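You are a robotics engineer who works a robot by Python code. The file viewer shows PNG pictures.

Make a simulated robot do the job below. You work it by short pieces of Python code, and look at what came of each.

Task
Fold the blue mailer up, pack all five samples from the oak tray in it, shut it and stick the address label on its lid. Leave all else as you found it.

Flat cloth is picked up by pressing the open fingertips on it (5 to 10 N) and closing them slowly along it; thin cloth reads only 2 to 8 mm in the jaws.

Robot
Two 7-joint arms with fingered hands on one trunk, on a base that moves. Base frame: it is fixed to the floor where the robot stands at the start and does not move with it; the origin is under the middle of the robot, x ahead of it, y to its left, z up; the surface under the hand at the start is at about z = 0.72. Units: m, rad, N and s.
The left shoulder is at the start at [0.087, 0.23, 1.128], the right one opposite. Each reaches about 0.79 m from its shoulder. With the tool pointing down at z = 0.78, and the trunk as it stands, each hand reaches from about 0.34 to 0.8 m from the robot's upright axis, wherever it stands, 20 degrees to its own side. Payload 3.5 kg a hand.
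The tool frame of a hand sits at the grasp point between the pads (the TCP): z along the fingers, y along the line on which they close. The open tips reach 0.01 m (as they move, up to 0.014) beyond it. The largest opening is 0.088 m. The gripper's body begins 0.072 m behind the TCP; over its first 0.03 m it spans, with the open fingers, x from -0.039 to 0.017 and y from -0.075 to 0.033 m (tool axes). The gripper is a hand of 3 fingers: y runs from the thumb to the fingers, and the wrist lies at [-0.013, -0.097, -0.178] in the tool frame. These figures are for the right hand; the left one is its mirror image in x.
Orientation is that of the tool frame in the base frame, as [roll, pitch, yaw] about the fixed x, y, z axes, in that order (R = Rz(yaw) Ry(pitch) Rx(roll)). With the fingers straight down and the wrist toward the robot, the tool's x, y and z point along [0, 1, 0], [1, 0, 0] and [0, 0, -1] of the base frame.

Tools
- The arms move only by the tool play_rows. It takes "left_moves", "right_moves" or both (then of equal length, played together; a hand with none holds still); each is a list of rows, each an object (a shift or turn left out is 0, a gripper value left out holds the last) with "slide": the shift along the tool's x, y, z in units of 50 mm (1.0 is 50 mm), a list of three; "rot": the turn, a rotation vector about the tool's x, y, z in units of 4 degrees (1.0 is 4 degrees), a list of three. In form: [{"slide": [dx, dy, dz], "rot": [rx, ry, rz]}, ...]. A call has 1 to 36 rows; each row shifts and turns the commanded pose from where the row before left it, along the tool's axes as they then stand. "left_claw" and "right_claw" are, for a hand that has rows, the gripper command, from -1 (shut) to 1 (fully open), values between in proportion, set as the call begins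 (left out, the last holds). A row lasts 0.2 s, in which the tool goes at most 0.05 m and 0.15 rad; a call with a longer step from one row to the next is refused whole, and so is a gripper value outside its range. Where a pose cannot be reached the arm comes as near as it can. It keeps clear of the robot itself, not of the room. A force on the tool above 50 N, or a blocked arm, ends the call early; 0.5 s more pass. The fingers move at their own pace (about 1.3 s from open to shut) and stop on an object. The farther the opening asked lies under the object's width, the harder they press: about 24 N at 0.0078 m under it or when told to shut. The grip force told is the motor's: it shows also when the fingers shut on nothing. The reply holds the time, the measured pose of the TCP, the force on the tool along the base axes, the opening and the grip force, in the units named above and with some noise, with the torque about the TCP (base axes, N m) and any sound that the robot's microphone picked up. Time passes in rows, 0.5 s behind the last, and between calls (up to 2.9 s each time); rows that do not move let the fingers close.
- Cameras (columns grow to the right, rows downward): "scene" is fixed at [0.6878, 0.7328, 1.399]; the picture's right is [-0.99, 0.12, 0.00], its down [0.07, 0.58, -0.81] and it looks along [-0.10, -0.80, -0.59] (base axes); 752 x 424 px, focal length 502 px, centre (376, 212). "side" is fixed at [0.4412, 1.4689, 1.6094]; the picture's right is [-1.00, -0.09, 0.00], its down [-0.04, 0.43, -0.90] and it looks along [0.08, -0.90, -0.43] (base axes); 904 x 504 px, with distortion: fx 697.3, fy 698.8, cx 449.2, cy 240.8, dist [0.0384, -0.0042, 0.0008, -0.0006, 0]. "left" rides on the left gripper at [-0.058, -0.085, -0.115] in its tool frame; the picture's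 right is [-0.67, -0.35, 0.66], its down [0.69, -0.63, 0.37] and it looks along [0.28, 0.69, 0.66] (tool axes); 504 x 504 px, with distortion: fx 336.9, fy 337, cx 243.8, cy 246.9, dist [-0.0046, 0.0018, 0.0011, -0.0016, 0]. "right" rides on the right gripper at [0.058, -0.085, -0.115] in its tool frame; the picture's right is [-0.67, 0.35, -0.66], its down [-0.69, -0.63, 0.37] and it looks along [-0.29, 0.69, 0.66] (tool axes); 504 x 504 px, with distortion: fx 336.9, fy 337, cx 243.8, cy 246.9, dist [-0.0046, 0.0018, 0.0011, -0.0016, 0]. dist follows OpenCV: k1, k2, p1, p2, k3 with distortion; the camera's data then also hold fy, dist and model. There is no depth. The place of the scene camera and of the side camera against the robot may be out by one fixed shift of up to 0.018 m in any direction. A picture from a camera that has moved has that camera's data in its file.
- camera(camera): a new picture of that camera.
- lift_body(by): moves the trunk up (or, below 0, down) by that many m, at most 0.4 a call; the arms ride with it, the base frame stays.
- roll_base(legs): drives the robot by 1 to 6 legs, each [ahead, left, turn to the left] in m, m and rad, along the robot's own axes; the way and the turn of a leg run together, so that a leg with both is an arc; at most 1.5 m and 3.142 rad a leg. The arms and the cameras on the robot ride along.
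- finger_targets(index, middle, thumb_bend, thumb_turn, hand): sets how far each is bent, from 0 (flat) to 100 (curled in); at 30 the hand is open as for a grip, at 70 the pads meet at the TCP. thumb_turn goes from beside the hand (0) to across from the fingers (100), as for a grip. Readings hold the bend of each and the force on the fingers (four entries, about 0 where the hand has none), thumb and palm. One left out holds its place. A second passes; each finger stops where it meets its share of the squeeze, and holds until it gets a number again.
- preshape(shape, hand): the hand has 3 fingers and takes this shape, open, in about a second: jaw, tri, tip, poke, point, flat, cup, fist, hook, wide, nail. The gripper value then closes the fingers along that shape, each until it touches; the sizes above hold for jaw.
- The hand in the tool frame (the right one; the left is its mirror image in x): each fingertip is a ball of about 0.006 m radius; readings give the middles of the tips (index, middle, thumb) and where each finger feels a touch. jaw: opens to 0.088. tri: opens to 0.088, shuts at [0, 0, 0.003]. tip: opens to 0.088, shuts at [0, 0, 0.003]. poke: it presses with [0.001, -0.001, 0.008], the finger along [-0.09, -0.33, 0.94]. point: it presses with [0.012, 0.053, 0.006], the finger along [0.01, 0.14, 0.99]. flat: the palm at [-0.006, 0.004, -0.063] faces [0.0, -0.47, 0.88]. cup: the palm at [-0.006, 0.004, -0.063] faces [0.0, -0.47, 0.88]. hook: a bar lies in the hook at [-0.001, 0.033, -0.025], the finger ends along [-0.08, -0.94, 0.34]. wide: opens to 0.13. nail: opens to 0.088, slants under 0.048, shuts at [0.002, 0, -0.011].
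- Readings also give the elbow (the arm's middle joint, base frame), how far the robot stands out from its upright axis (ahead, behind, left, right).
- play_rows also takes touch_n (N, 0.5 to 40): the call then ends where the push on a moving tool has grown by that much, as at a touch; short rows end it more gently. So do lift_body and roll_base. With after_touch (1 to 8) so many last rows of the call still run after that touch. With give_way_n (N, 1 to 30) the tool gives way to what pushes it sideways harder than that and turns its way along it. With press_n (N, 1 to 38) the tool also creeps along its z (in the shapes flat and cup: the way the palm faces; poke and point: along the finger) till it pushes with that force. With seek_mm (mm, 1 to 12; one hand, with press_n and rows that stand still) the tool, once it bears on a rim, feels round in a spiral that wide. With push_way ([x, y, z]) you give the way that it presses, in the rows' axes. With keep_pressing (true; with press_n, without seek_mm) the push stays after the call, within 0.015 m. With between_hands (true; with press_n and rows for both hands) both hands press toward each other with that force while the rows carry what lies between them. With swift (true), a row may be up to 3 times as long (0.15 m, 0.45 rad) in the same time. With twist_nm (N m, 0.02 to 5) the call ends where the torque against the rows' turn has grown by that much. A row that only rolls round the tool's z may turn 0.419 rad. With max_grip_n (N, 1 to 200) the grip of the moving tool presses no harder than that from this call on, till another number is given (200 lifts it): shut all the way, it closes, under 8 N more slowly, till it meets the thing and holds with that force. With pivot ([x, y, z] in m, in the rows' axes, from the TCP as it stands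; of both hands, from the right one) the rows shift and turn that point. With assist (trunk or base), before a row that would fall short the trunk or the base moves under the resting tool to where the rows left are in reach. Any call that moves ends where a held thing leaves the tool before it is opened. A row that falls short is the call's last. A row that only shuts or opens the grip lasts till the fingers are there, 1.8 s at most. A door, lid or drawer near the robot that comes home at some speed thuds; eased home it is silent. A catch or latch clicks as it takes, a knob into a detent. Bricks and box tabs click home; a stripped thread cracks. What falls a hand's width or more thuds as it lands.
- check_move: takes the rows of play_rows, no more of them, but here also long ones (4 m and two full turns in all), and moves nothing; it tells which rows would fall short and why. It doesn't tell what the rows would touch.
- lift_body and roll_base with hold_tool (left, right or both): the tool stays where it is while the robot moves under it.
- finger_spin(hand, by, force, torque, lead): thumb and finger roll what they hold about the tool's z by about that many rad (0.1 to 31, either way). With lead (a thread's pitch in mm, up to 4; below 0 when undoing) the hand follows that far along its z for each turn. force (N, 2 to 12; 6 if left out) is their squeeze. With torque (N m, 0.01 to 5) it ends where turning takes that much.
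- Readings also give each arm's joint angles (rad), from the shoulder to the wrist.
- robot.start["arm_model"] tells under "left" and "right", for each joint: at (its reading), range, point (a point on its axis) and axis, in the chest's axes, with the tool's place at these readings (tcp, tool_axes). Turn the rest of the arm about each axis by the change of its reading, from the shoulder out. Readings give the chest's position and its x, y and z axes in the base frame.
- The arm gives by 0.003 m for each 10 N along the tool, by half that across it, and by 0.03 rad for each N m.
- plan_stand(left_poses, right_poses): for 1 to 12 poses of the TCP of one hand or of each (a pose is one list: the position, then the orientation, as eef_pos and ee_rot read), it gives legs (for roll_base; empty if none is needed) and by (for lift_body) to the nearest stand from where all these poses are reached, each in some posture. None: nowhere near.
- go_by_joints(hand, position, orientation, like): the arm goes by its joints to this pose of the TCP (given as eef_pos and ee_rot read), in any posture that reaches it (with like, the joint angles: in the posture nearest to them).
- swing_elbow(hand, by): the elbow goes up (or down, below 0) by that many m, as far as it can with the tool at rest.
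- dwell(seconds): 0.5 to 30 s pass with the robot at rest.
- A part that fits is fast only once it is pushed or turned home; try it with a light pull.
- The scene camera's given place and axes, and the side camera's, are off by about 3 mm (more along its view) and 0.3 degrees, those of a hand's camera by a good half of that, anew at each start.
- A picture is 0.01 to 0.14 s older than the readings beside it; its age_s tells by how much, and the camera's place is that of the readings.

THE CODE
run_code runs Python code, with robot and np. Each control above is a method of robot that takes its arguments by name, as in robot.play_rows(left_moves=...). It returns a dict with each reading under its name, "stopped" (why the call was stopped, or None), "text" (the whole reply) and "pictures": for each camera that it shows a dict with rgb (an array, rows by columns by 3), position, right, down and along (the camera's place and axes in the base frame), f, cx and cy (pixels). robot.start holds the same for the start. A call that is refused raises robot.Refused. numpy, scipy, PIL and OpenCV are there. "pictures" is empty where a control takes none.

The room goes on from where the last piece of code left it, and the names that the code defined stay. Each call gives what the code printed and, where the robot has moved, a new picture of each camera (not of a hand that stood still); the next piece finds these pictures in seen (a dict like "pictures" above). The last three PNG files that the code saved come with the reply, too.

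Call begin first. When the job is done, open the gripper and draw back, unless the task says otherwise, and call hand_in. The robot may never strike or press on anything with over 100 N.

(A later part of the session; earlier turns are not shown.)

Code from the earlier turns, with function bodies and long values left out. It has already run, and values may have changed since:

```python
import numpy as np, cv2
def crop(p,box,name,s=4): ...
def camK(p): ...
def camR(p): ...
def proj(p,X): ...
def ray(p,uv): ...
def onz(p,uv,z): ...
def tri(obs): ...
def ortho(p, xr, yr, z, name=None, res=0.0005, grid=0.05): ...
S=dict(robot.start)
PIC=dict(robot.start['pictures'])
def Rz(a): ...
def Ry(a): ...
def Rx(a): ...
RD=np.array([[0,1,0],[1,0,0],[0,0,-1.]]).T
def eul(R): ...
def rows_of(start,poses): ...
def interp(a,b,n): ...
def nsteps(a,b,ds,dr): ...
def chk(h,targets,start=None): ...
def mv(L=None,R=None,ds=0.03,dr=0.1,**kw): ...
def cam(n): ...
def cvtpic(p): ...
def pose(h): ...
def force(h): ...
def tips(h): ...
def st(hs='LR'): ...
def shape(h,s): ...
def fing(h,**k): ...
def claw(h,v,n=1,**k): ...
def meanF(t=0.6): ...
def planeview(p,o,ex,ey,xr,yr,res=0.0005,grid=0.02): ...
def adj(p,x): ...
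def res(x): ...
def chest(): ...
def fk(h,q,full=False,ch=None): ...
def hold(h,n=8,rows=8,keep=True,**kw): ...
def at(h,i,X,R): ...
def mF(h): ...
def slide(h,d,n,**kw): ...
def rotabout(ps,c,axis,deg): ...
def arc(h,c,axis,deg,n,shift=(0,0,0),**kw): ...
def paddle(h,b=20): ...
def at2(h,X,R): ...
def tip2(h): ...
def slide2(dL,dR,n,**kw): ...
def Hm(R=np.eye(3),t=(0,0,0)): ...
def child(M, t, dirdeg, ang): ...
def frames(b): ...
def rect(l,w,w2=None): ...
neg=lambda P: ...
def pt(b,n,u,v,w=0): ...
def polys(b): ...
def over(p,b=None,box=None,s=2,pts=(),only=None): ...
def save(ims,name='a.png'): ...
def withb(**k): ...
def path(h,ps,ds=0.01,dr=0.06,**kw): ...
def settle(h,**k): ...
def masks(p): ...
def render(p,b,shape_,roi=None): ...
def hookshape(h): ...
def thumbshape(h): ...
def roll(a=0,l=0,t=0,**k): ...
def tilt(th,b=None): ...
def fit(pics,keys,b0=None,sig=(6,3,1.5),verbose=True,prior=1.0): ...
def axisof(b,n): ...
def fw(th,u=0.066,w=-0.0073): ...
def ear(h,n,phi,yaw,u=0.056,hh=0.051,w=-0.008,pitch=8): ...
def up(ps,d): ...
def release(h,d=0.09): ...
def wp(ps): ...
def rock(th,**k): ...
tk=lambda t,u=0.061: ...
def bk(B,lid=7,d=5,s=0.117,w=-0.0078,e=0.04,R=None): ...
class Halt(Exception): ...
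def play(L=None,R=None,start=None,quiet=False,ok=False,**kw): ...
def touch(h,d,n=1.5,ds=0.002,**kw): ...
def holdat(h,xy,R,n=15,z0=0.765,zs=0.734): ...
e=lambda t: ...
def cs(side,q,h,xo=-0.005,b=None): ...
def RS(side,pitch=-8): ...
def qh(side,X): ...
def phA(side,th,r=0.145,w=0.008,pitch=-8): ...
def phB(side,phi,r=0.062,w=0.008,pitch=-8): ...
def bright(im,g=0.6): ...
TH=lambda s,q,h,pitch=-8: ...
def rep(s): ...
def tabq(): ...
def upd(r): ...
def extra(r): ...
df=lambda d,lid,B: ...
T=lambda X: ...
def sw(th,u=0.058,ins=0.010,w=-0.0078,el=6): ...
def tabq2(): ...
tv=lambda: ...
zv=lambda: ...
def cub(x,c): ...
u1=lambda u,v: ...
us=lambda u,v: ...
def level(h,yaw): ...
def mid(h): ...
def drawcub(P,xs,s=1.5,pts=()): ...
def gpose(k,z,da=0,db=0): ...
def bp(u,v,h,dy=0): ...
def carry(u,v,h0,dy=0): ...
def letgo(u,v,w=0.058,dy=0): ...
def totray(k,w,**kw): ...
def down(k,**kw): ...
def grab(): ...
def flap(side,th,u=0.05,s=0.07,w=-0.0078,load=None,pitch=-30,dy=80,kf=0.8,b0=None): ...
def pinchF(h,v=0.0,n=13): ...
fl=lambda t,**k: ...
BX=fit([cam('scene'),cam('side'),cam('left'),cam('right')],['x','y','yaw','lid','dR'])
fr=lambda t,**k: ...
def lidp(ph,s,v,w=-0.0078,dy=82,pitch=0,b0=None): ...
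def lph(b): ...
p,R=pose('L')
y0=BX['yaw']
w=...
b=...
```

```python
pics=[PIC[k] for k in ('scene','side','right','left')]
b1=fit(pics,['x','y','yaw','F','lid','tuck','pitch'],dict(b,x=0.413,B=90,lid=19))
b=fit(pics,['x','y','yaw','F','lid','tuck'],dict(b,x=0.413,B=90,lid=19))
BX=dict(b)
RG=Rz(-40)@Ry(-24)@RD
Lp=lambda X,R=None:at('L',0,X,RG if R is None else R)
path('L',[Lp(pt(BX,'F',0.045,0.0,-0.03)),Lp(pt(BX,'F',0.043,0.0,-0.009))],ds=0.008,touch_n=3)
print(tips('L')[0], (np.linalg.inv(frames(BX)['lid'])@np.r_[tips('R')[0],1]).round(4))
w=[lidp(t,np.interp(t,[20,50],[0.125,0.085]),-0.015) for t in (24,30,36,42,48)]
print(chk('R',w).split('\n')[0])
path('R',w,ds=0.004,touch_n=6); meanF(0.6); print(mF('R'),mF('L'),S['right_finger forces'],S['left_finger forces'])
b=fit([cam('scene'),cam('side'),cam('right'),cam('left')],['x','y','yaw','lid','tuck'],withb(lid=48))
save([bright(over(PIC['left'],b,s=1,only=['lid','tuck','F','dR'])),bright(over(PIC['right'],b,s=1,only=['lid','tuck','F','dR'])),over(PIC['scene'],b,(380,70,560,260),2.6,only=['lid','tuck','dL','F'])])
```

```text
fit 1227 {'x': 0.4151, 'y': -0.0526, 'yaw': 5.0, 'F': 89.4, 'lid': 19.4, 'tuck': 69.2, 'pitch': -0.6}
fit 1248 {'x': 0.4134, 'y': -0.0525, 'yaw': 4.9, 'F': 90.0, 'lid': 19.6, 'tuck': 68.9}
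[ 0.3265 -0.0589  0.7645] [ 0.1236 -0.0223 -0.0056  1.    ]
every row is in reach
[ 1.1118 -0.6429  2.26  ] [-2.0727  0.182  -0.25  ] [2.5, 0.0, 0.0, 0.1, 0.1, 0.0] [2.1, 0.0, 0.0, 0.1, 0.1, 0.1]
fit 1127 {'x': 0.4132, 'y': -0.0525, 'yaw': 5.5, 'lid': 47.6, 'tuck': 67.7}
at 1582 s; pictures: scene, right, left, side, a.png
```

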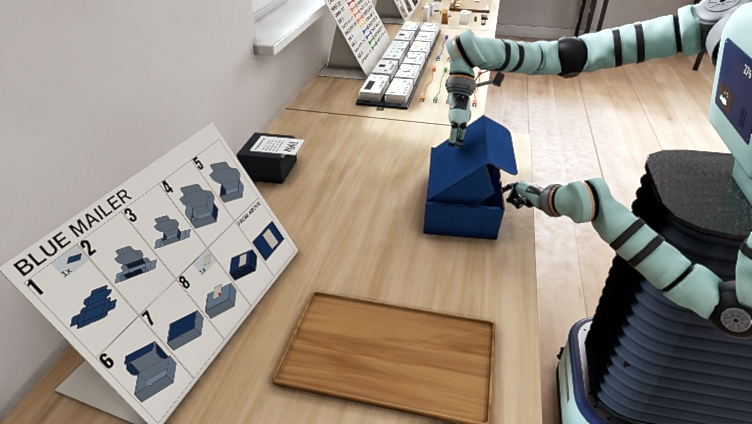

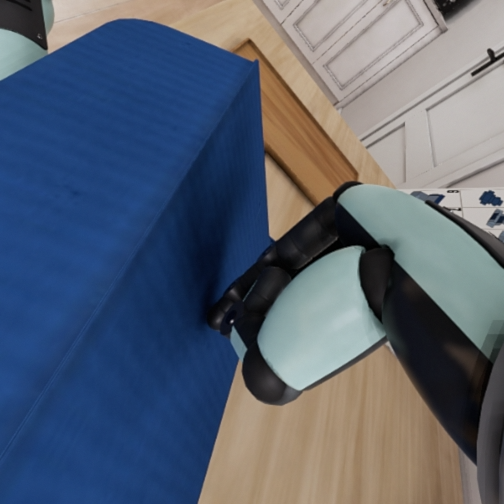

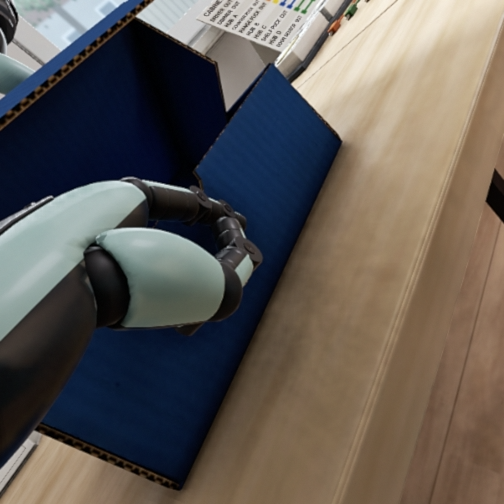

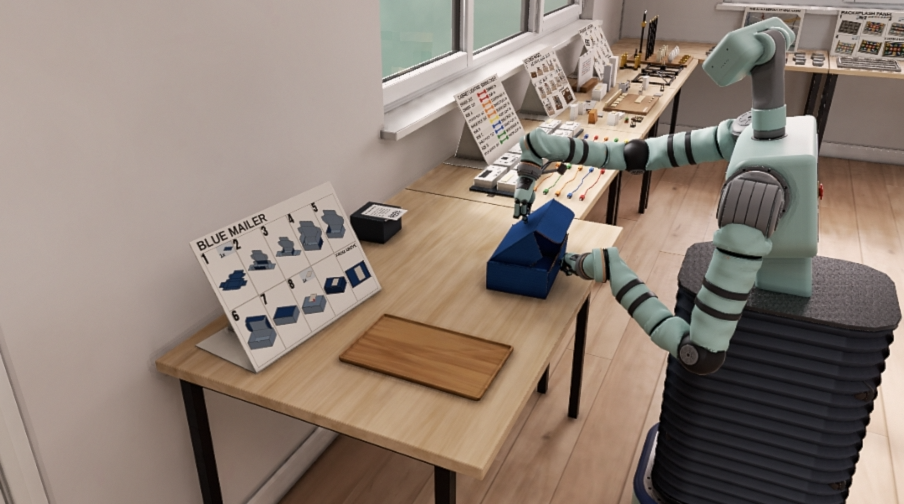

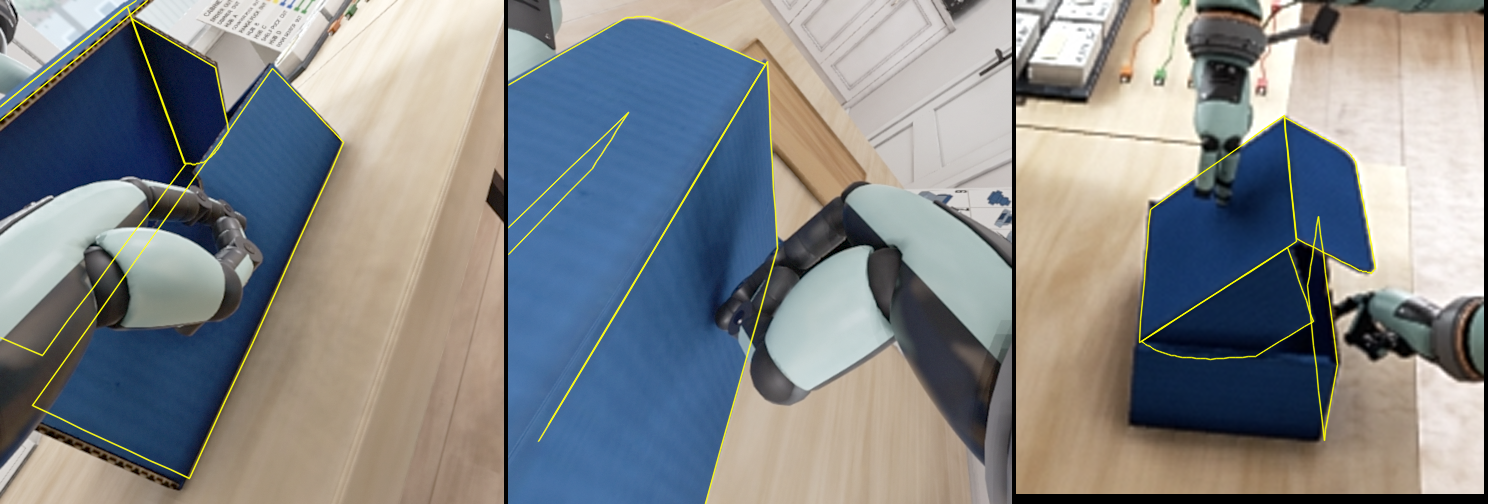

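```python
BX=dict(b)
inb=lambda X,bb=None:(np.linalg.inv(frames(bb or BX)['base'])@np.r_[X,1])[:3]+[0,0,0.0012]
Bp=lambda u,v,h:pt(BX,'base',u,v,h-0.0012)
print('wall touch',inb(tips('L')[0]).round(4),'R tip',inb(tips('R')[0]).round(4))
def tk(ph,t,ut=0.058,w=-0.0068,v=-0.005): return Lp(pt(withb(lid=ph,tuck=t),'tuck',ut,v,w))
w=[Lp(Bp(-0.11,0,0.05)),Lp(Bp(-0.135,0,0.08)),Lp(Bp(-0.135,0,0.16)),tk(48,58,ut=0.056),tk(48,68)]
print(chk('L',w).split('\n')[0])
path('L',w[:4],ds=0.008,touch_n=3); meanF(0.5); print(mF('R'),mF('L'))
b=fit([cam('scene'),cam('side'),cam('right'),cam('left')],['x','y','yaw','lid','tuck'])
save([bright(over(PIC['left'],b,s=1,only=['lid','tuck','F','dR'])),bright(over(PIC['right'],b,s=1,only=['lid','tuck','F','dR'])),over(PIC['scene'],b,(380,70,560,260),2.6,only=['lid','tuck','dL','F'])])
```

```text
wall touch [-0.085   0.0028  0.0449] R tip [ 0.0172 -0.0136  0.1443]
every row is in reach
[ 0.9321 -0.5266  1.17  ] [ 0.2372  0.2867 -0.17  ]
fit 633 {'x': 0.4139, 'y': -0.0521, 'yaw': 5.4, 'lid': 48.5, 'tuck': 68.4}
at 1591 s; pictures: scene, left, side, a.png
```

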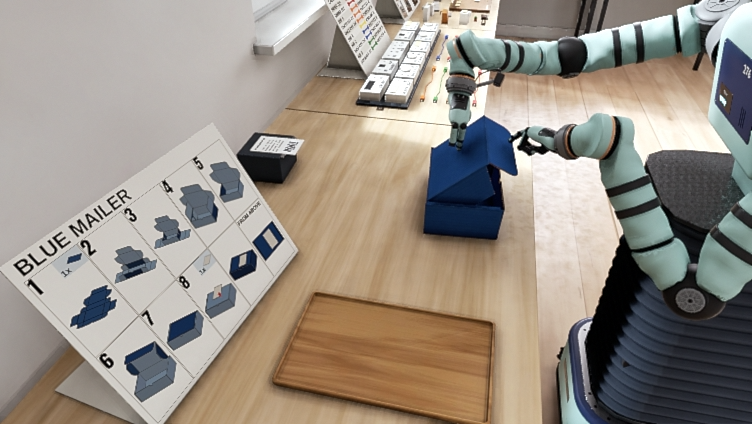

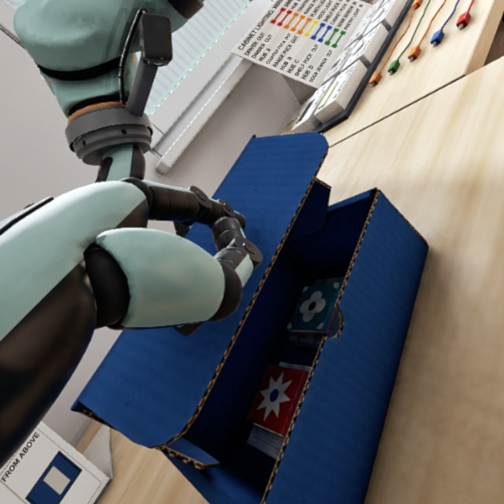

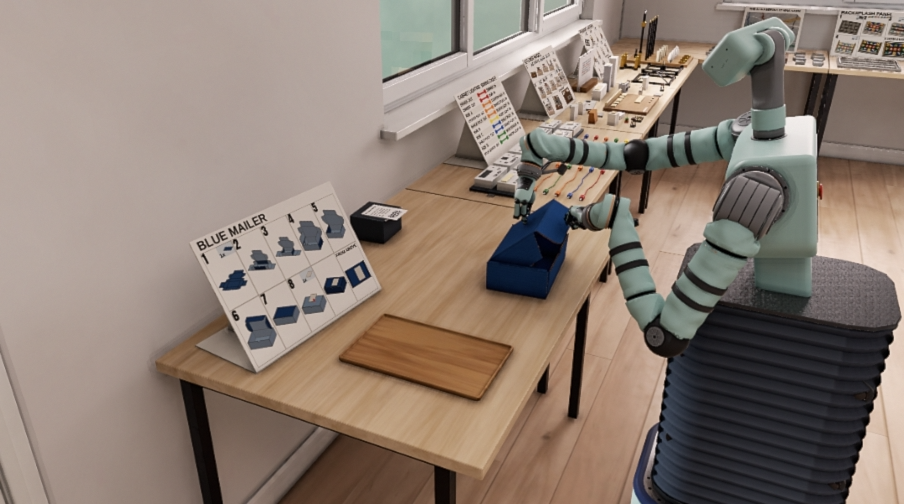

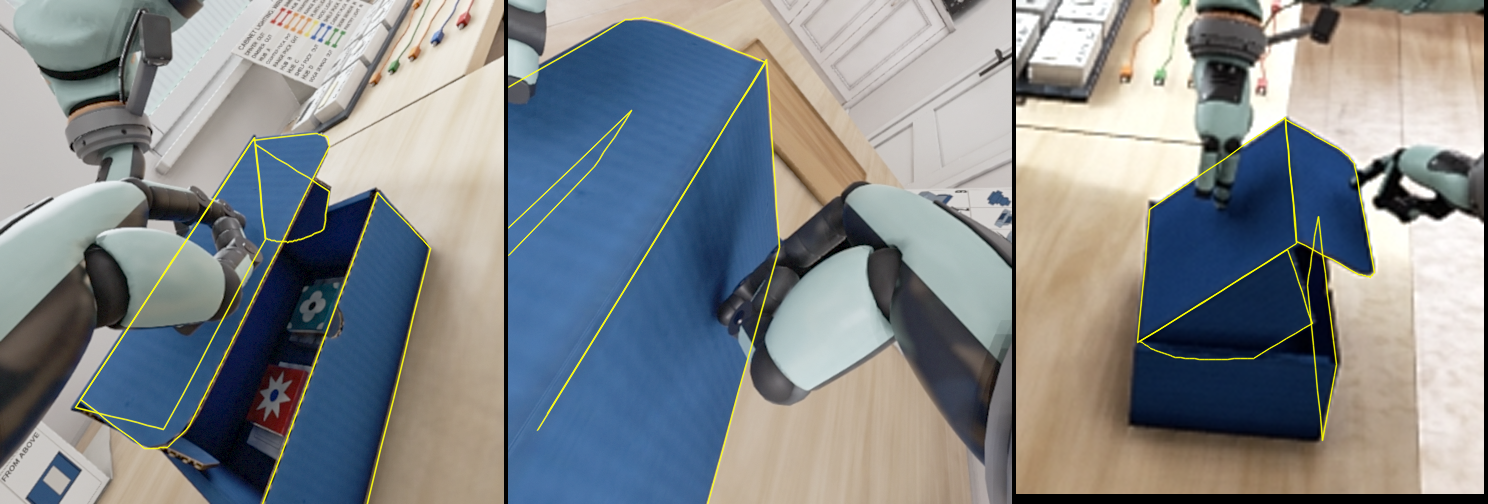

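```python
BX=dict(b)
def both(steps,n=3,**kw):
    Ls=[];Rs=[]; a=pose('L'); c=pose('R')
    for ph,t,ut,s in steps:
        qa=tk(ph,t,ut); qc=lidp(ph,s,-0.012,w=-0.0062)
        k=max(n,nsteps(a,qa,0.003,0.05),nsteps(c,qc,0.003,0.05))
        Ls+=interp(a,qa,k); Rs+=interp(c,qc,k); a=qa; c=qc
    return play(L=Ls,R=Rs,**kw)
def look(bb,keys=('x','y','yaw','lid','tuck')):
    global b
    meanF(0.6); print('FR',mF('R').round(1),'FL',mF('L').round(1),'Ltip',inb(tips('L')[0]).round(4))
    b=fit([cam('scene'),cam('side'),cam('right'),cam('left')],list(keys),bb)
    print('tuck tip',inb(pt(b,'tuck',0.071,0),b).round(4))
    save([bright(over(PIC['left'],None,(150,80,460,504),s=2)),bright(over(PIC['left'],b,(150,80,460,504),s=2,only=['tuck','F'])),over(PIC['scene'],b,(410,100,540,250),3.5,only=['lid','tuck','F'])])
both([(49,68,0.061,0.08),(51,78,0.061,0.072),(53,87,0.060,0.066),(56,95,0.058,0.06)],touch_n=8)
look(withb(lid=56,tuck=95))
```

```text
FR [1.8 0.9 2.6] FL [-2.4 -1.5  0.2] Ltip [-0.0811 -0.0045  0.1136]
fit 411 {'x': 0.4138, 'y': -0.0517, 'yaw': 5.2, 'lid': 58.6, 'tuck': 94.1}
tuck tip [-0.0831  0.      0.0932]
at 1596 s; pictures: scene, right, left, side, a.png
```

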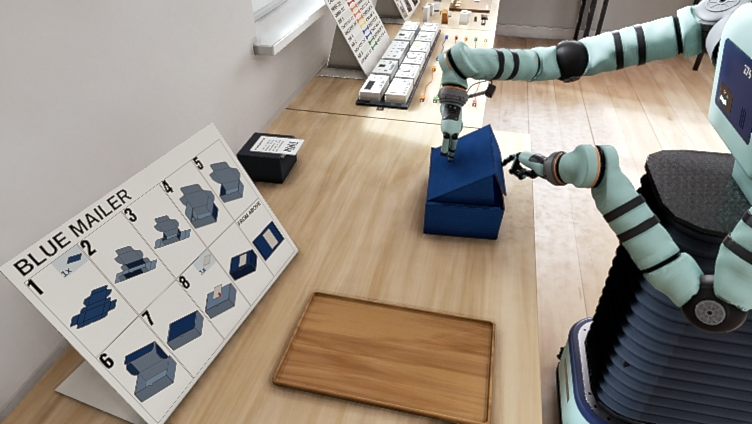

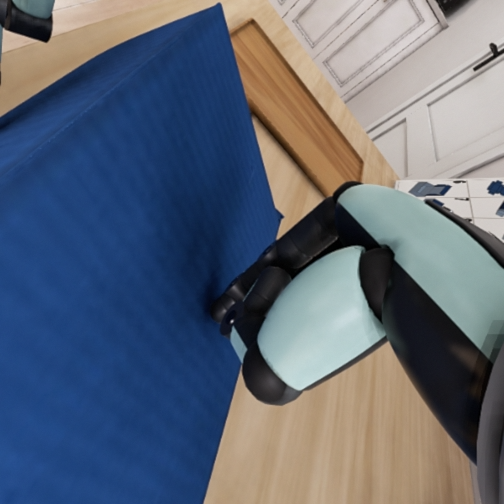

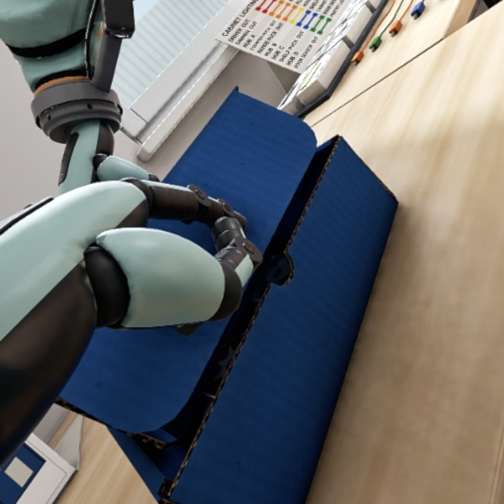

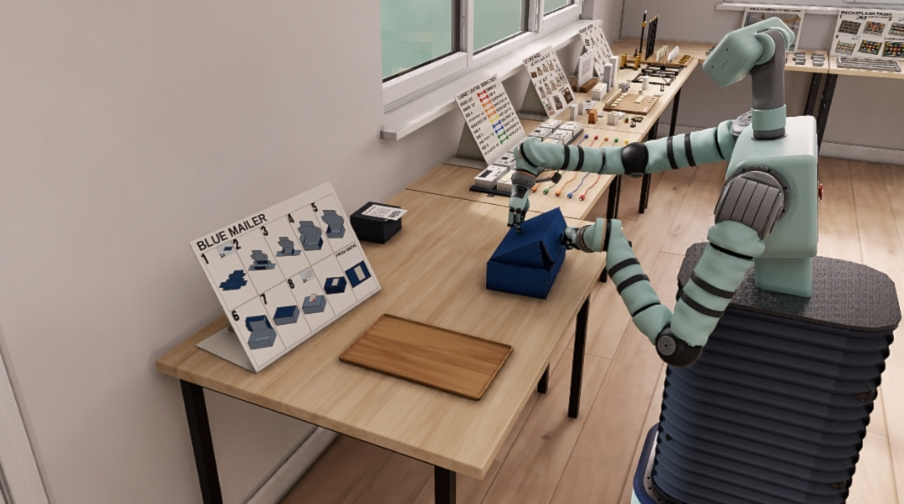

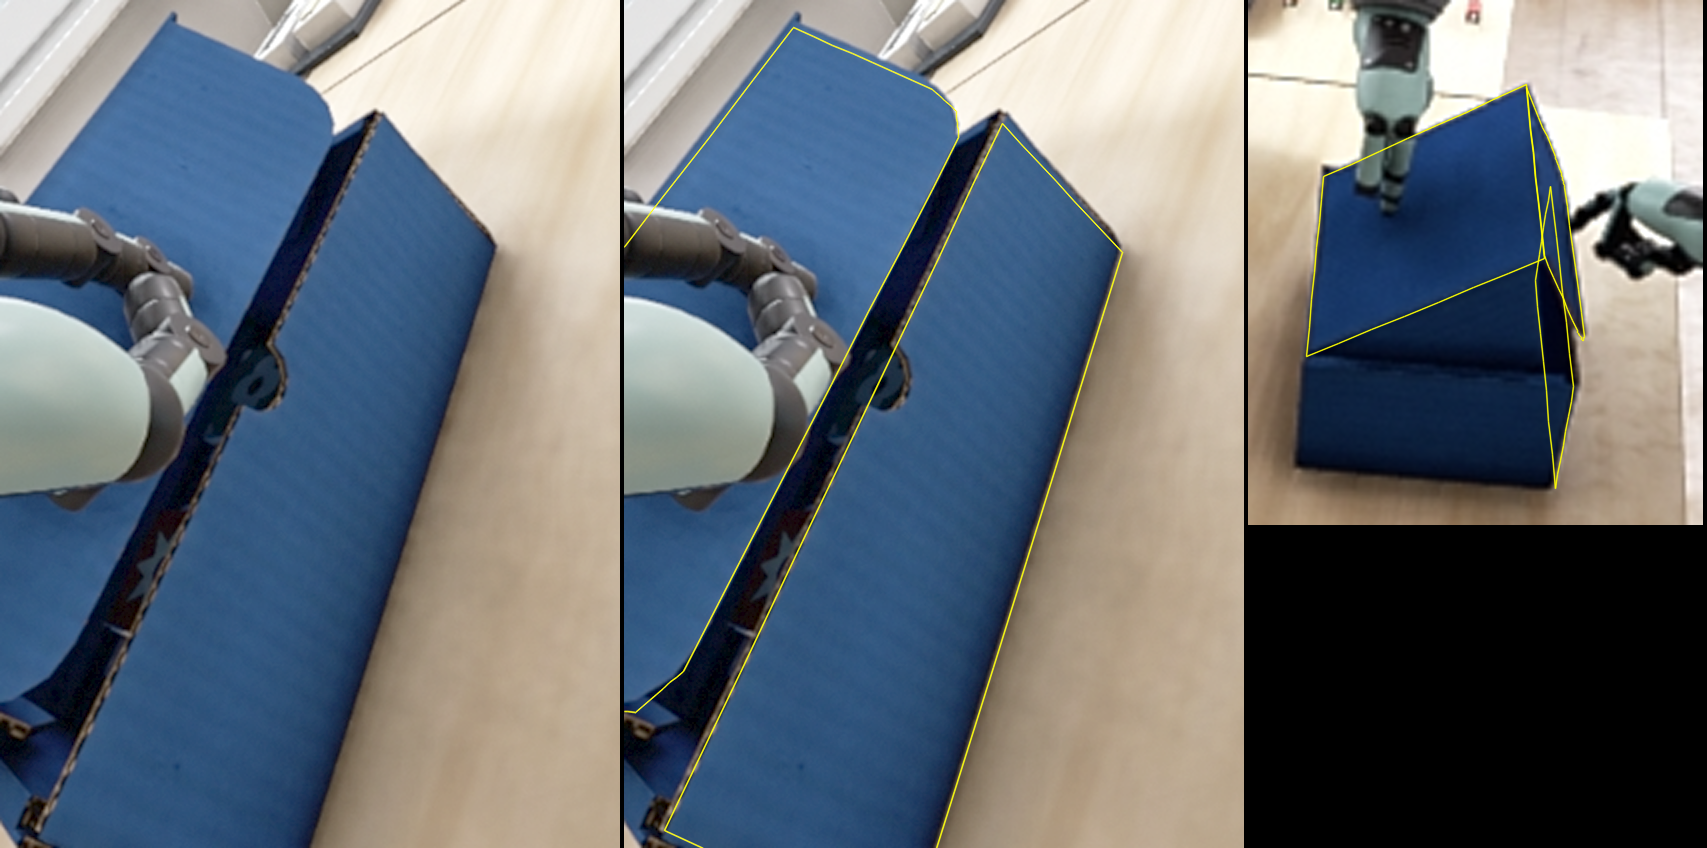

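```python
both([(57,100,0.057,0.06),(58,104,0.056,0.06)],touch_n=8)
look(withb(lid=60.5,tuck=102))
```

```text
FR [0.4 0.3 1.3] FL [-1.9 -0.8  0.9] Ltip [-0.0748 -0.0053  0.1085]
fit 506 {'x': 0.4181, 'y': -0.051, 'yaw': 5.4, 'lid': 59.8, 'tuck': 98.1}
tuck tip [-0.0789 -0.      0.0877]
at 1599 s; pictures: scene, right, left, side, a.png
```

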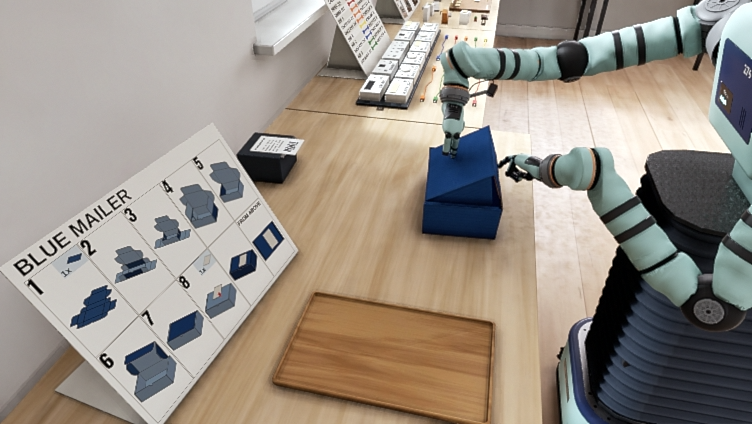

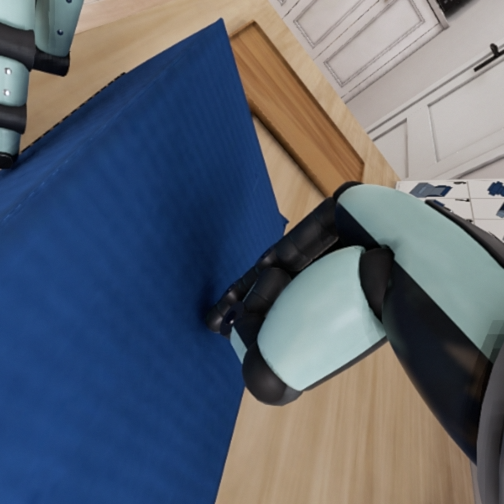

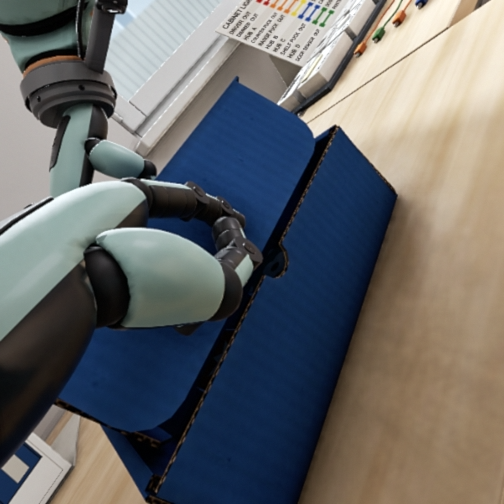

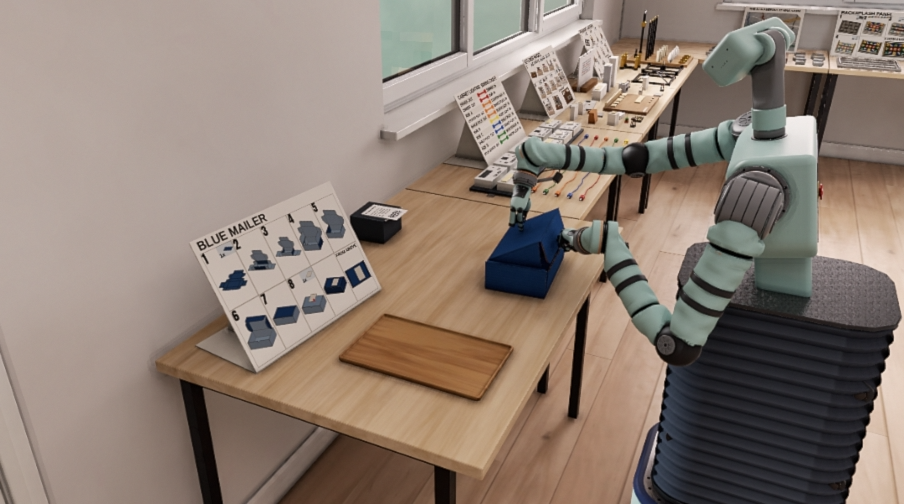

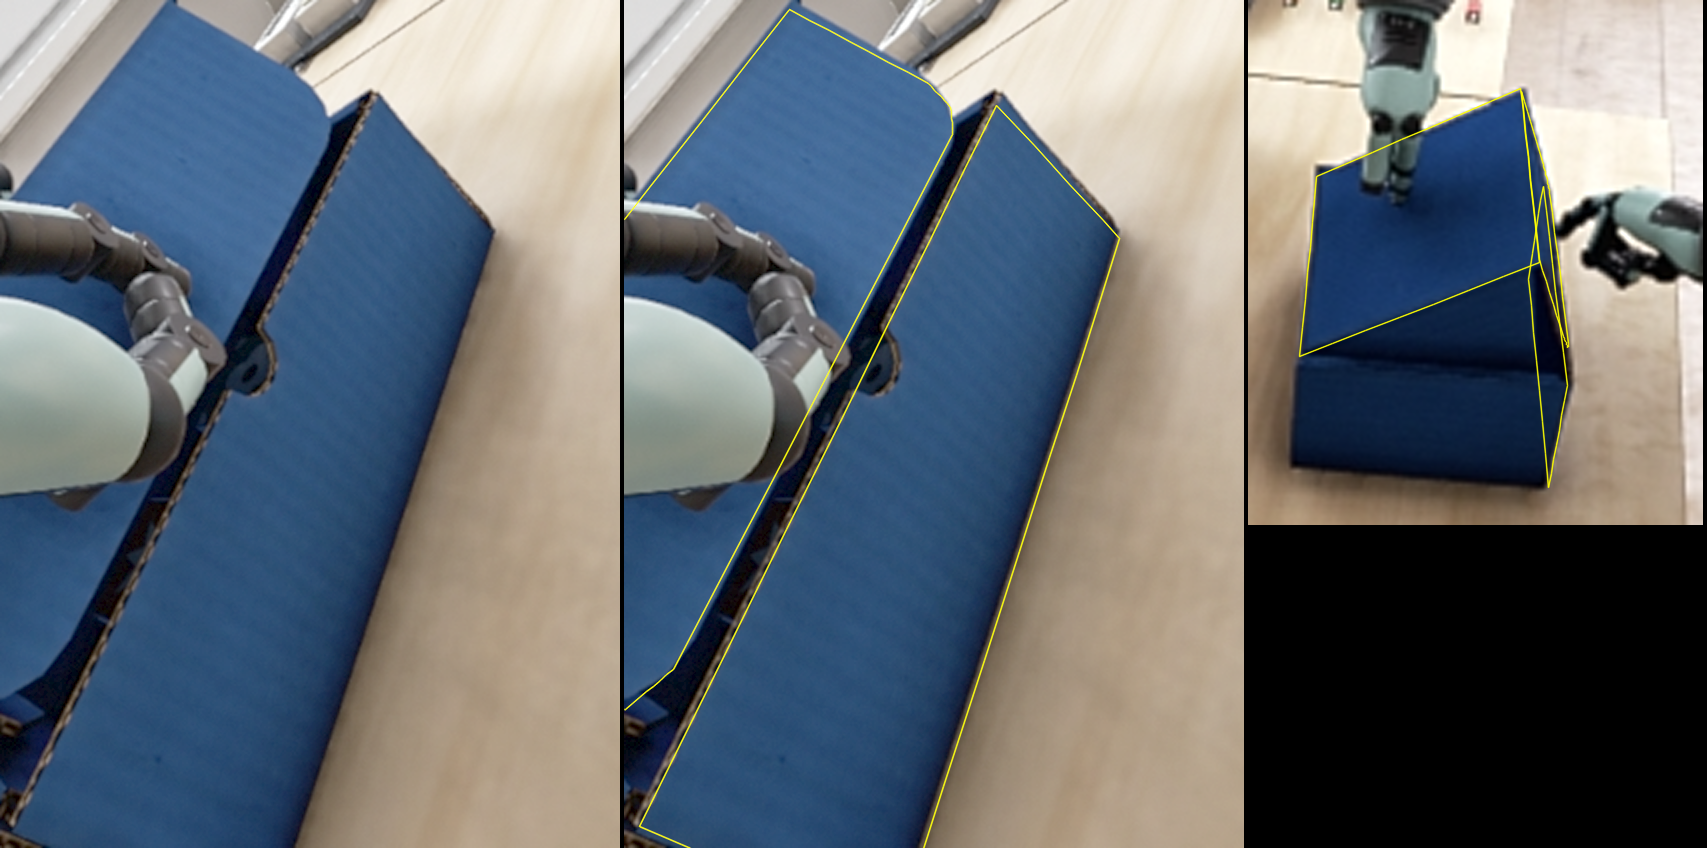

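```python
BX=dict(b)
cR=(np.linalg.inv(frames(BX)['lid'])@np.r_[tips('R')[0],1])[:3]; cL=(np.linalg.inv(frames(BX)['tuck'])@np.r_[tips('L')[0],1])[:3]; print(cR,cL)
path('R',[lidp(60,0.052,-0.01,w=cR[2]),lidp(61.5,0.04,-0.008,w=cR[2])],ds=0.002,touch_n=8)
look(withb(lid=61.5,tuck=99))
```

```text
[ 0.0672 -0.0177 -0.0081] [ 0.0518 -0.0059 -0.008 ]
FR [ 1.2 -0.4  5.2] FL [-2.7  0.3  0.1] Ltip [-0.0788 -0.0058  0.1074]
fit 410 {'x': 0.4168, 'y': -0.0512, 'yaw': 5.4, 'lid': 60.7, 'tuck': 99.5}
tuck tip [-0.0774  0.      0.0849]
at 1603 s; pictures: scene, right, left, side, a.png
```

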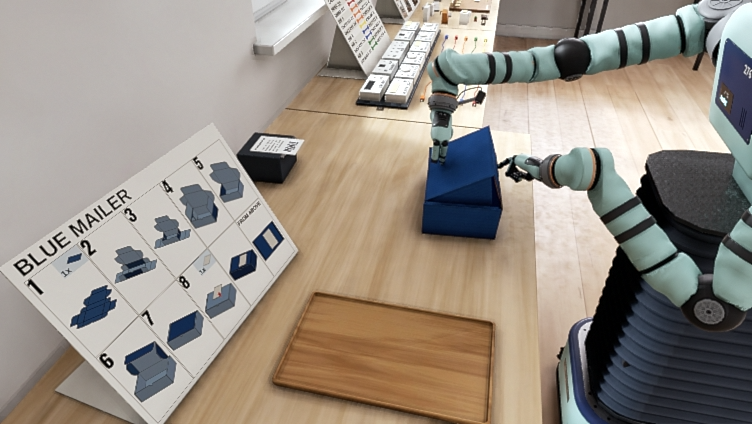

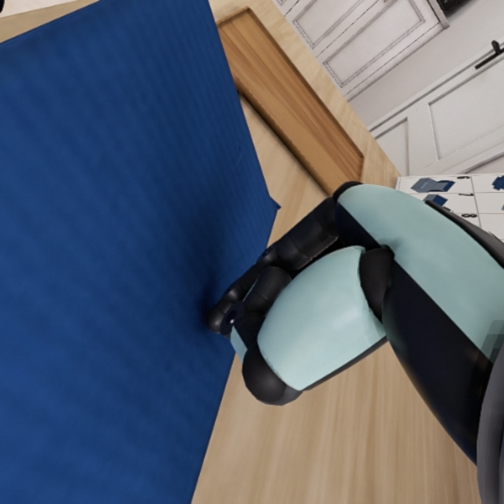

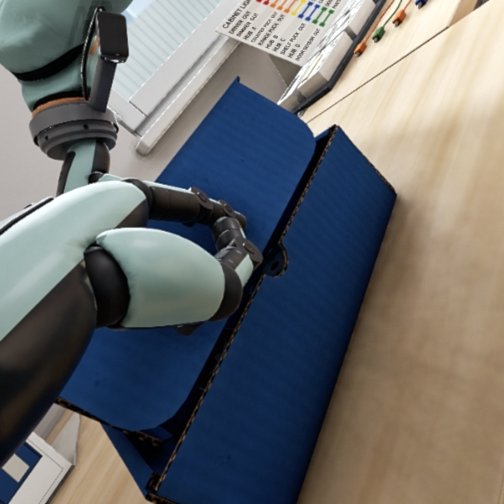

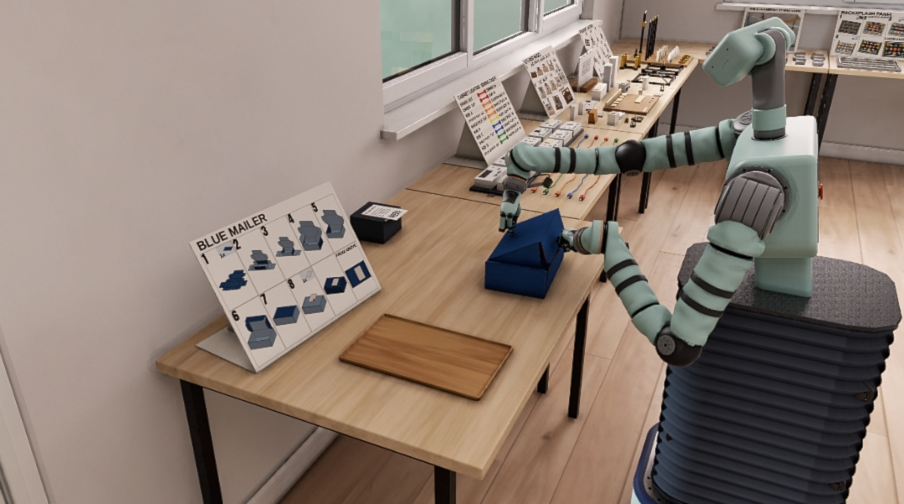

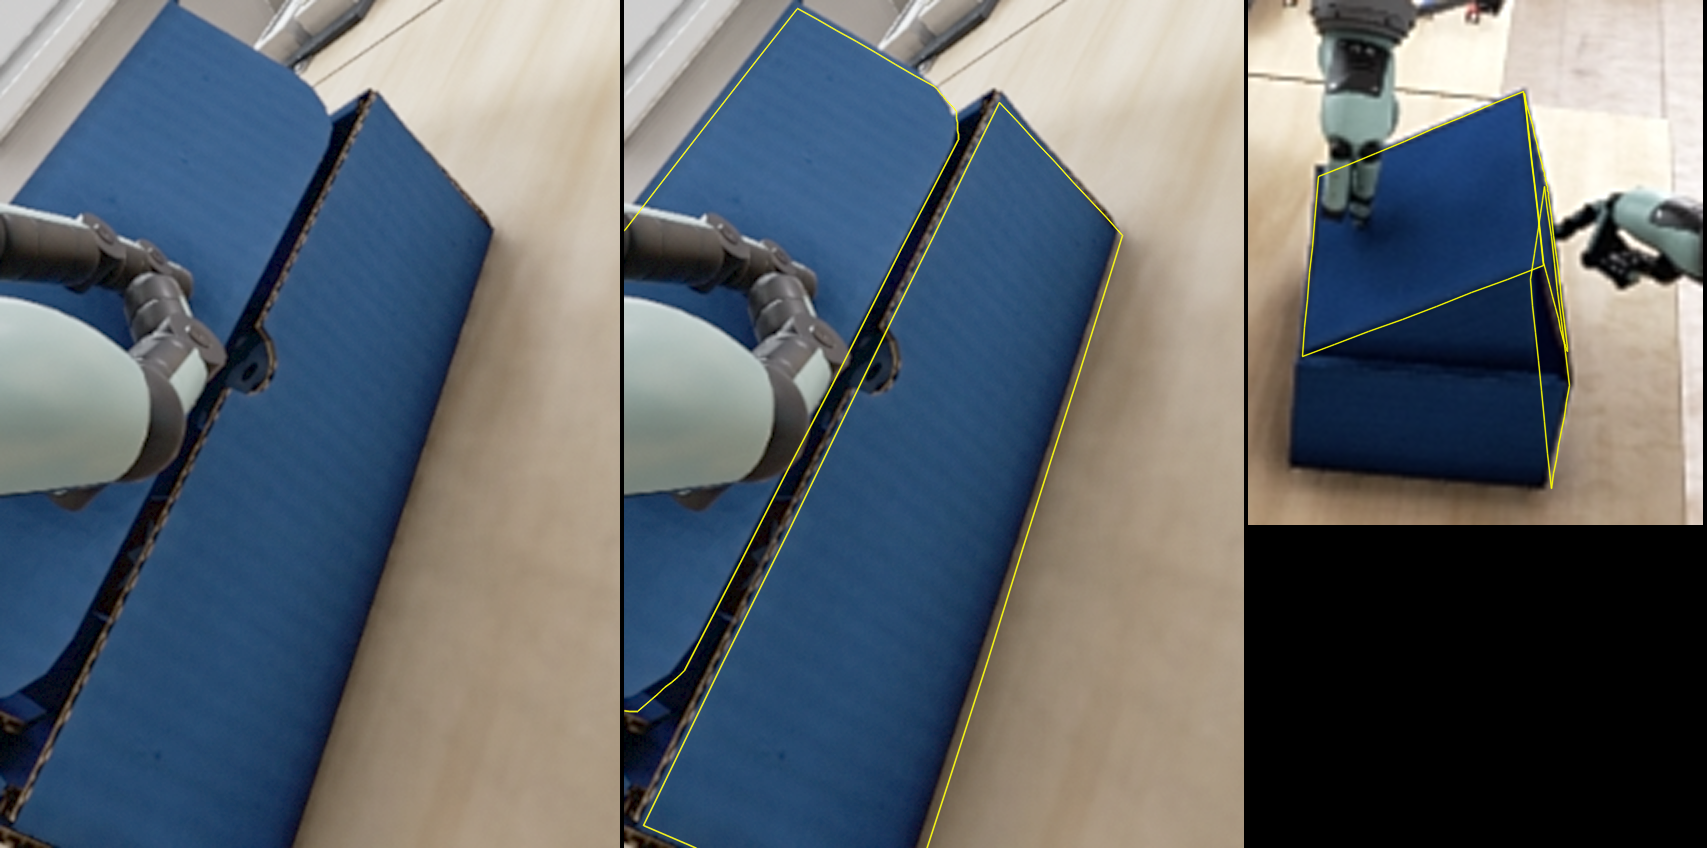

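```python
ex=Rz(BX['yaw'])@np.array([1.,0,0])
slide2(0.004*ex+[0,0,-0.003],[0,0,-0.0008],5)
meanF(0.5); print('FR',mF('R').round(1),'FL',mF('L').round(1),'Ltip',inb(tips('L')[0]).round(4)); i1=cam('left')['rgb']
slide('R',[0,0,-0.002],4)
look(withb(lid=63,tuck=102))
save([bright(cv2.resize(i[80:504,150:460],None,fx=2,fy=2,interpolation=cv2.INTER_CUBIC)) for i in (i1,PIC['left']['rgb'])],'b.png')
```

```text
FR [3.  0.1 4.9] FL [-2.2 -0.6 -0.5] Ltip [-0.0763 -0.0069  0.1049]
FR [1.3 0.1 6.6] FL [-3.3  0.3 -0.3] Ltip [-0.0757 -0.006   0.1041]
fit 587 {'x': 0.4167, 'y': -0.0506, 'yaw': 5.8, 'lid': 62.8, 'tuck': 101.0}
tuck tip [-0.0758 -0.      0.0786]
at 1607 s; pictures: scene, left, side, a.png, b.png
```

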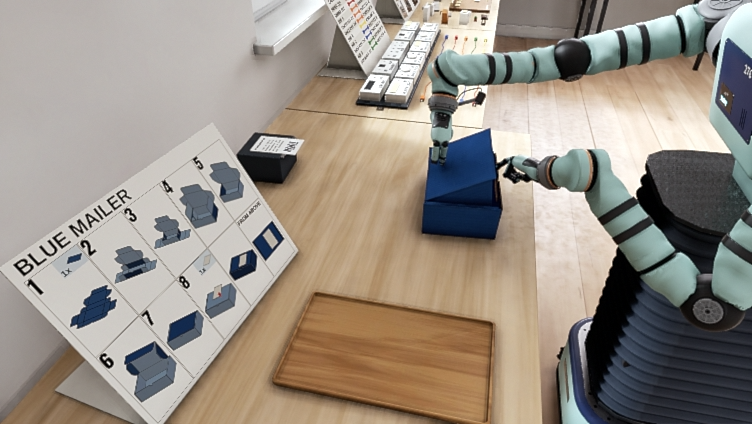

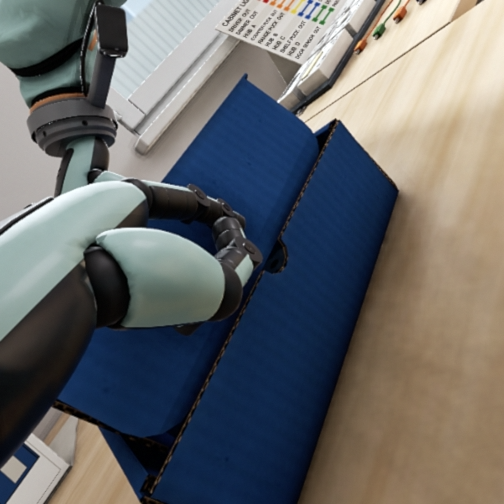

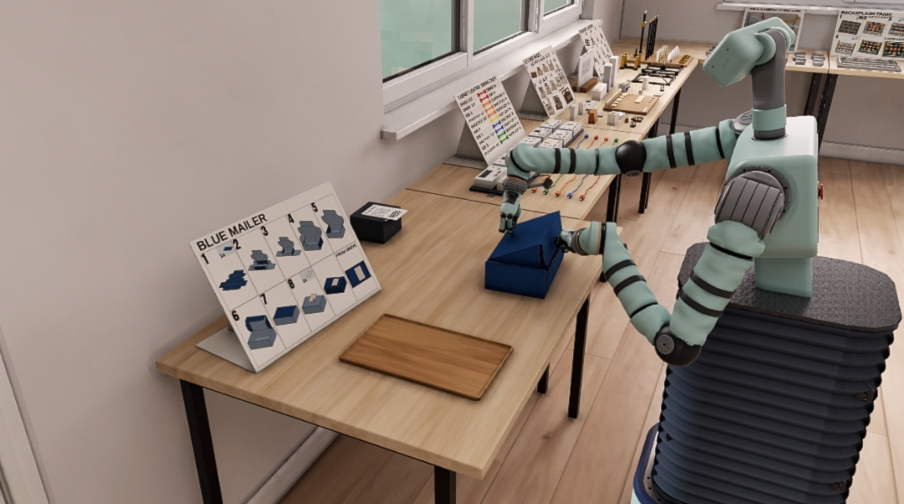

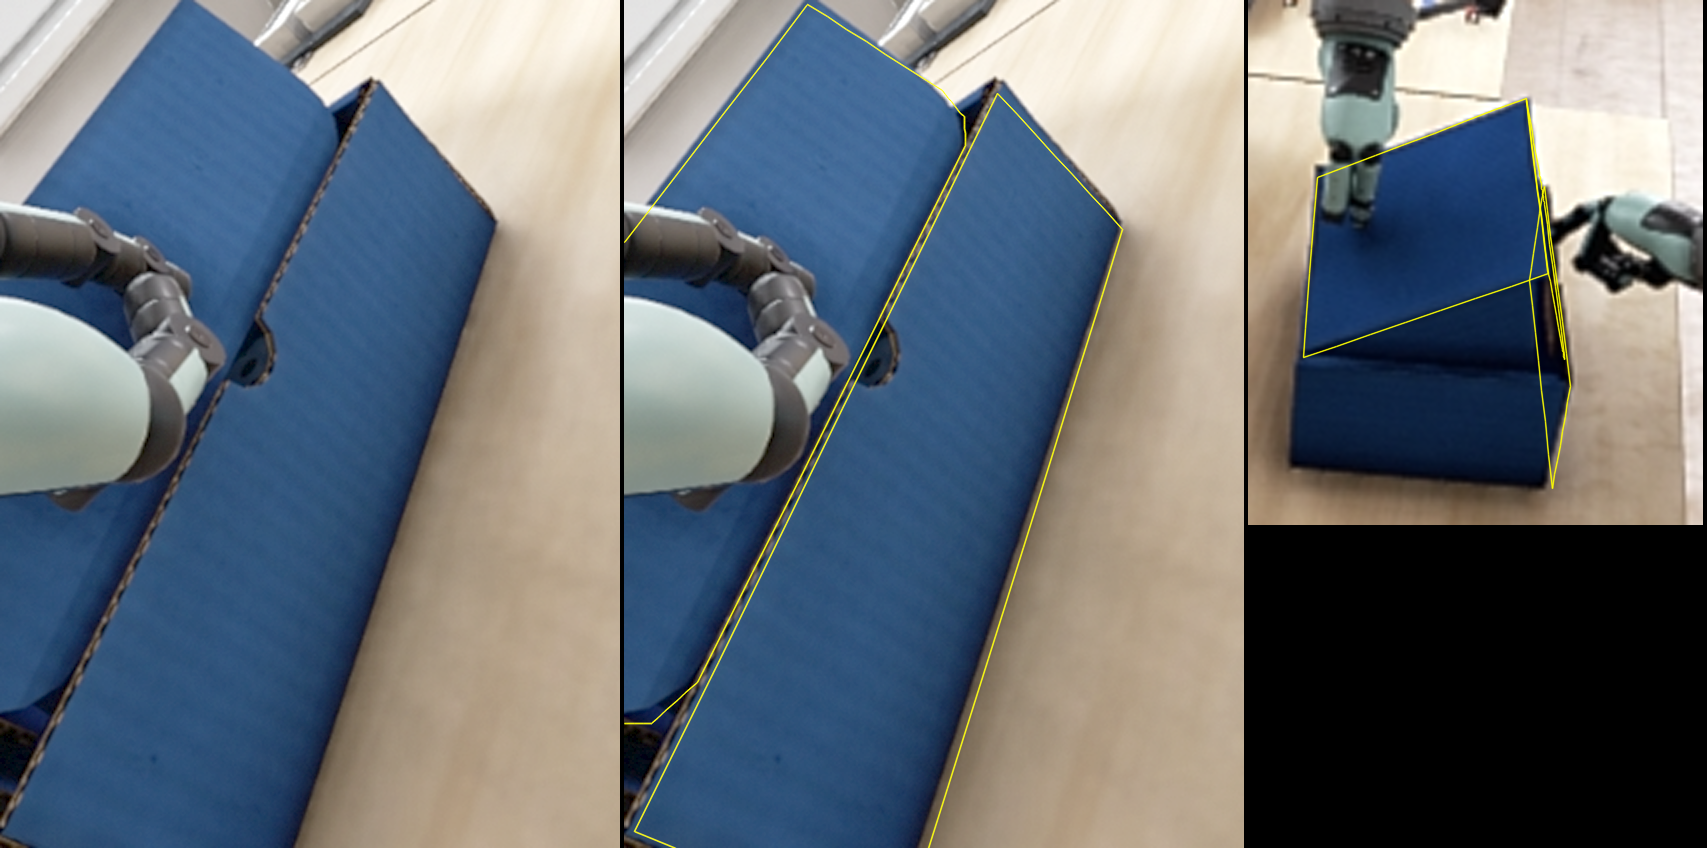

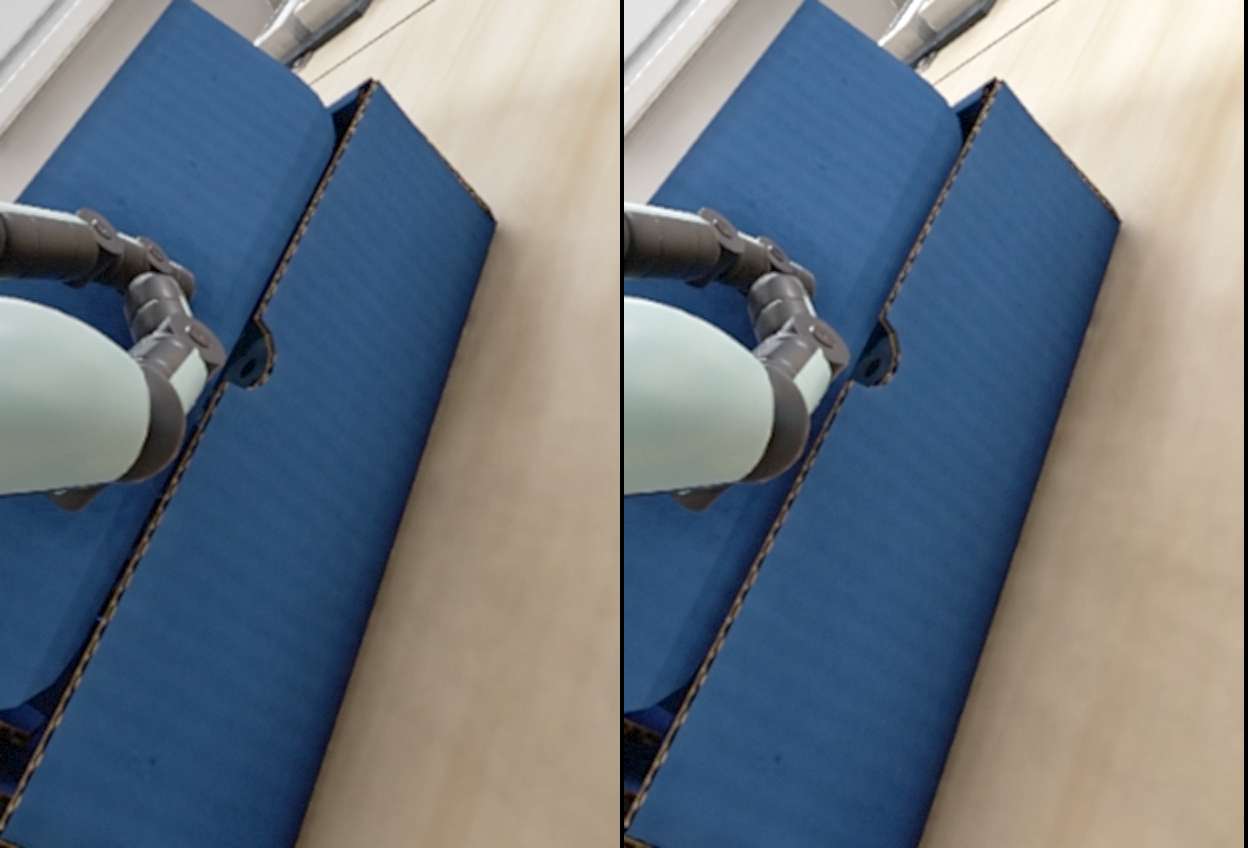

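```python
slide2(-0.0012*ex+[0,0,-0.005],-0.001*ex+[0,0,-0.003],6,touch_n=7)
look(withb(lid=66,tuck=101))
```

```text
FR [ 0.7 -1.3  8.4] FL [-3.3 -0.1 -0.9] Ltip [-0.0765 -0.0072  0.099 ]
fit 535 {'x': 0.4172, 'y': -0.0521, 'yaw': 5.8, 'lid': 67.1, 'tuck': 99.8}
tuck tip [-0.0768  0.      0.0673]
at 1609 s; pictures: scene, left, side, a.png
```

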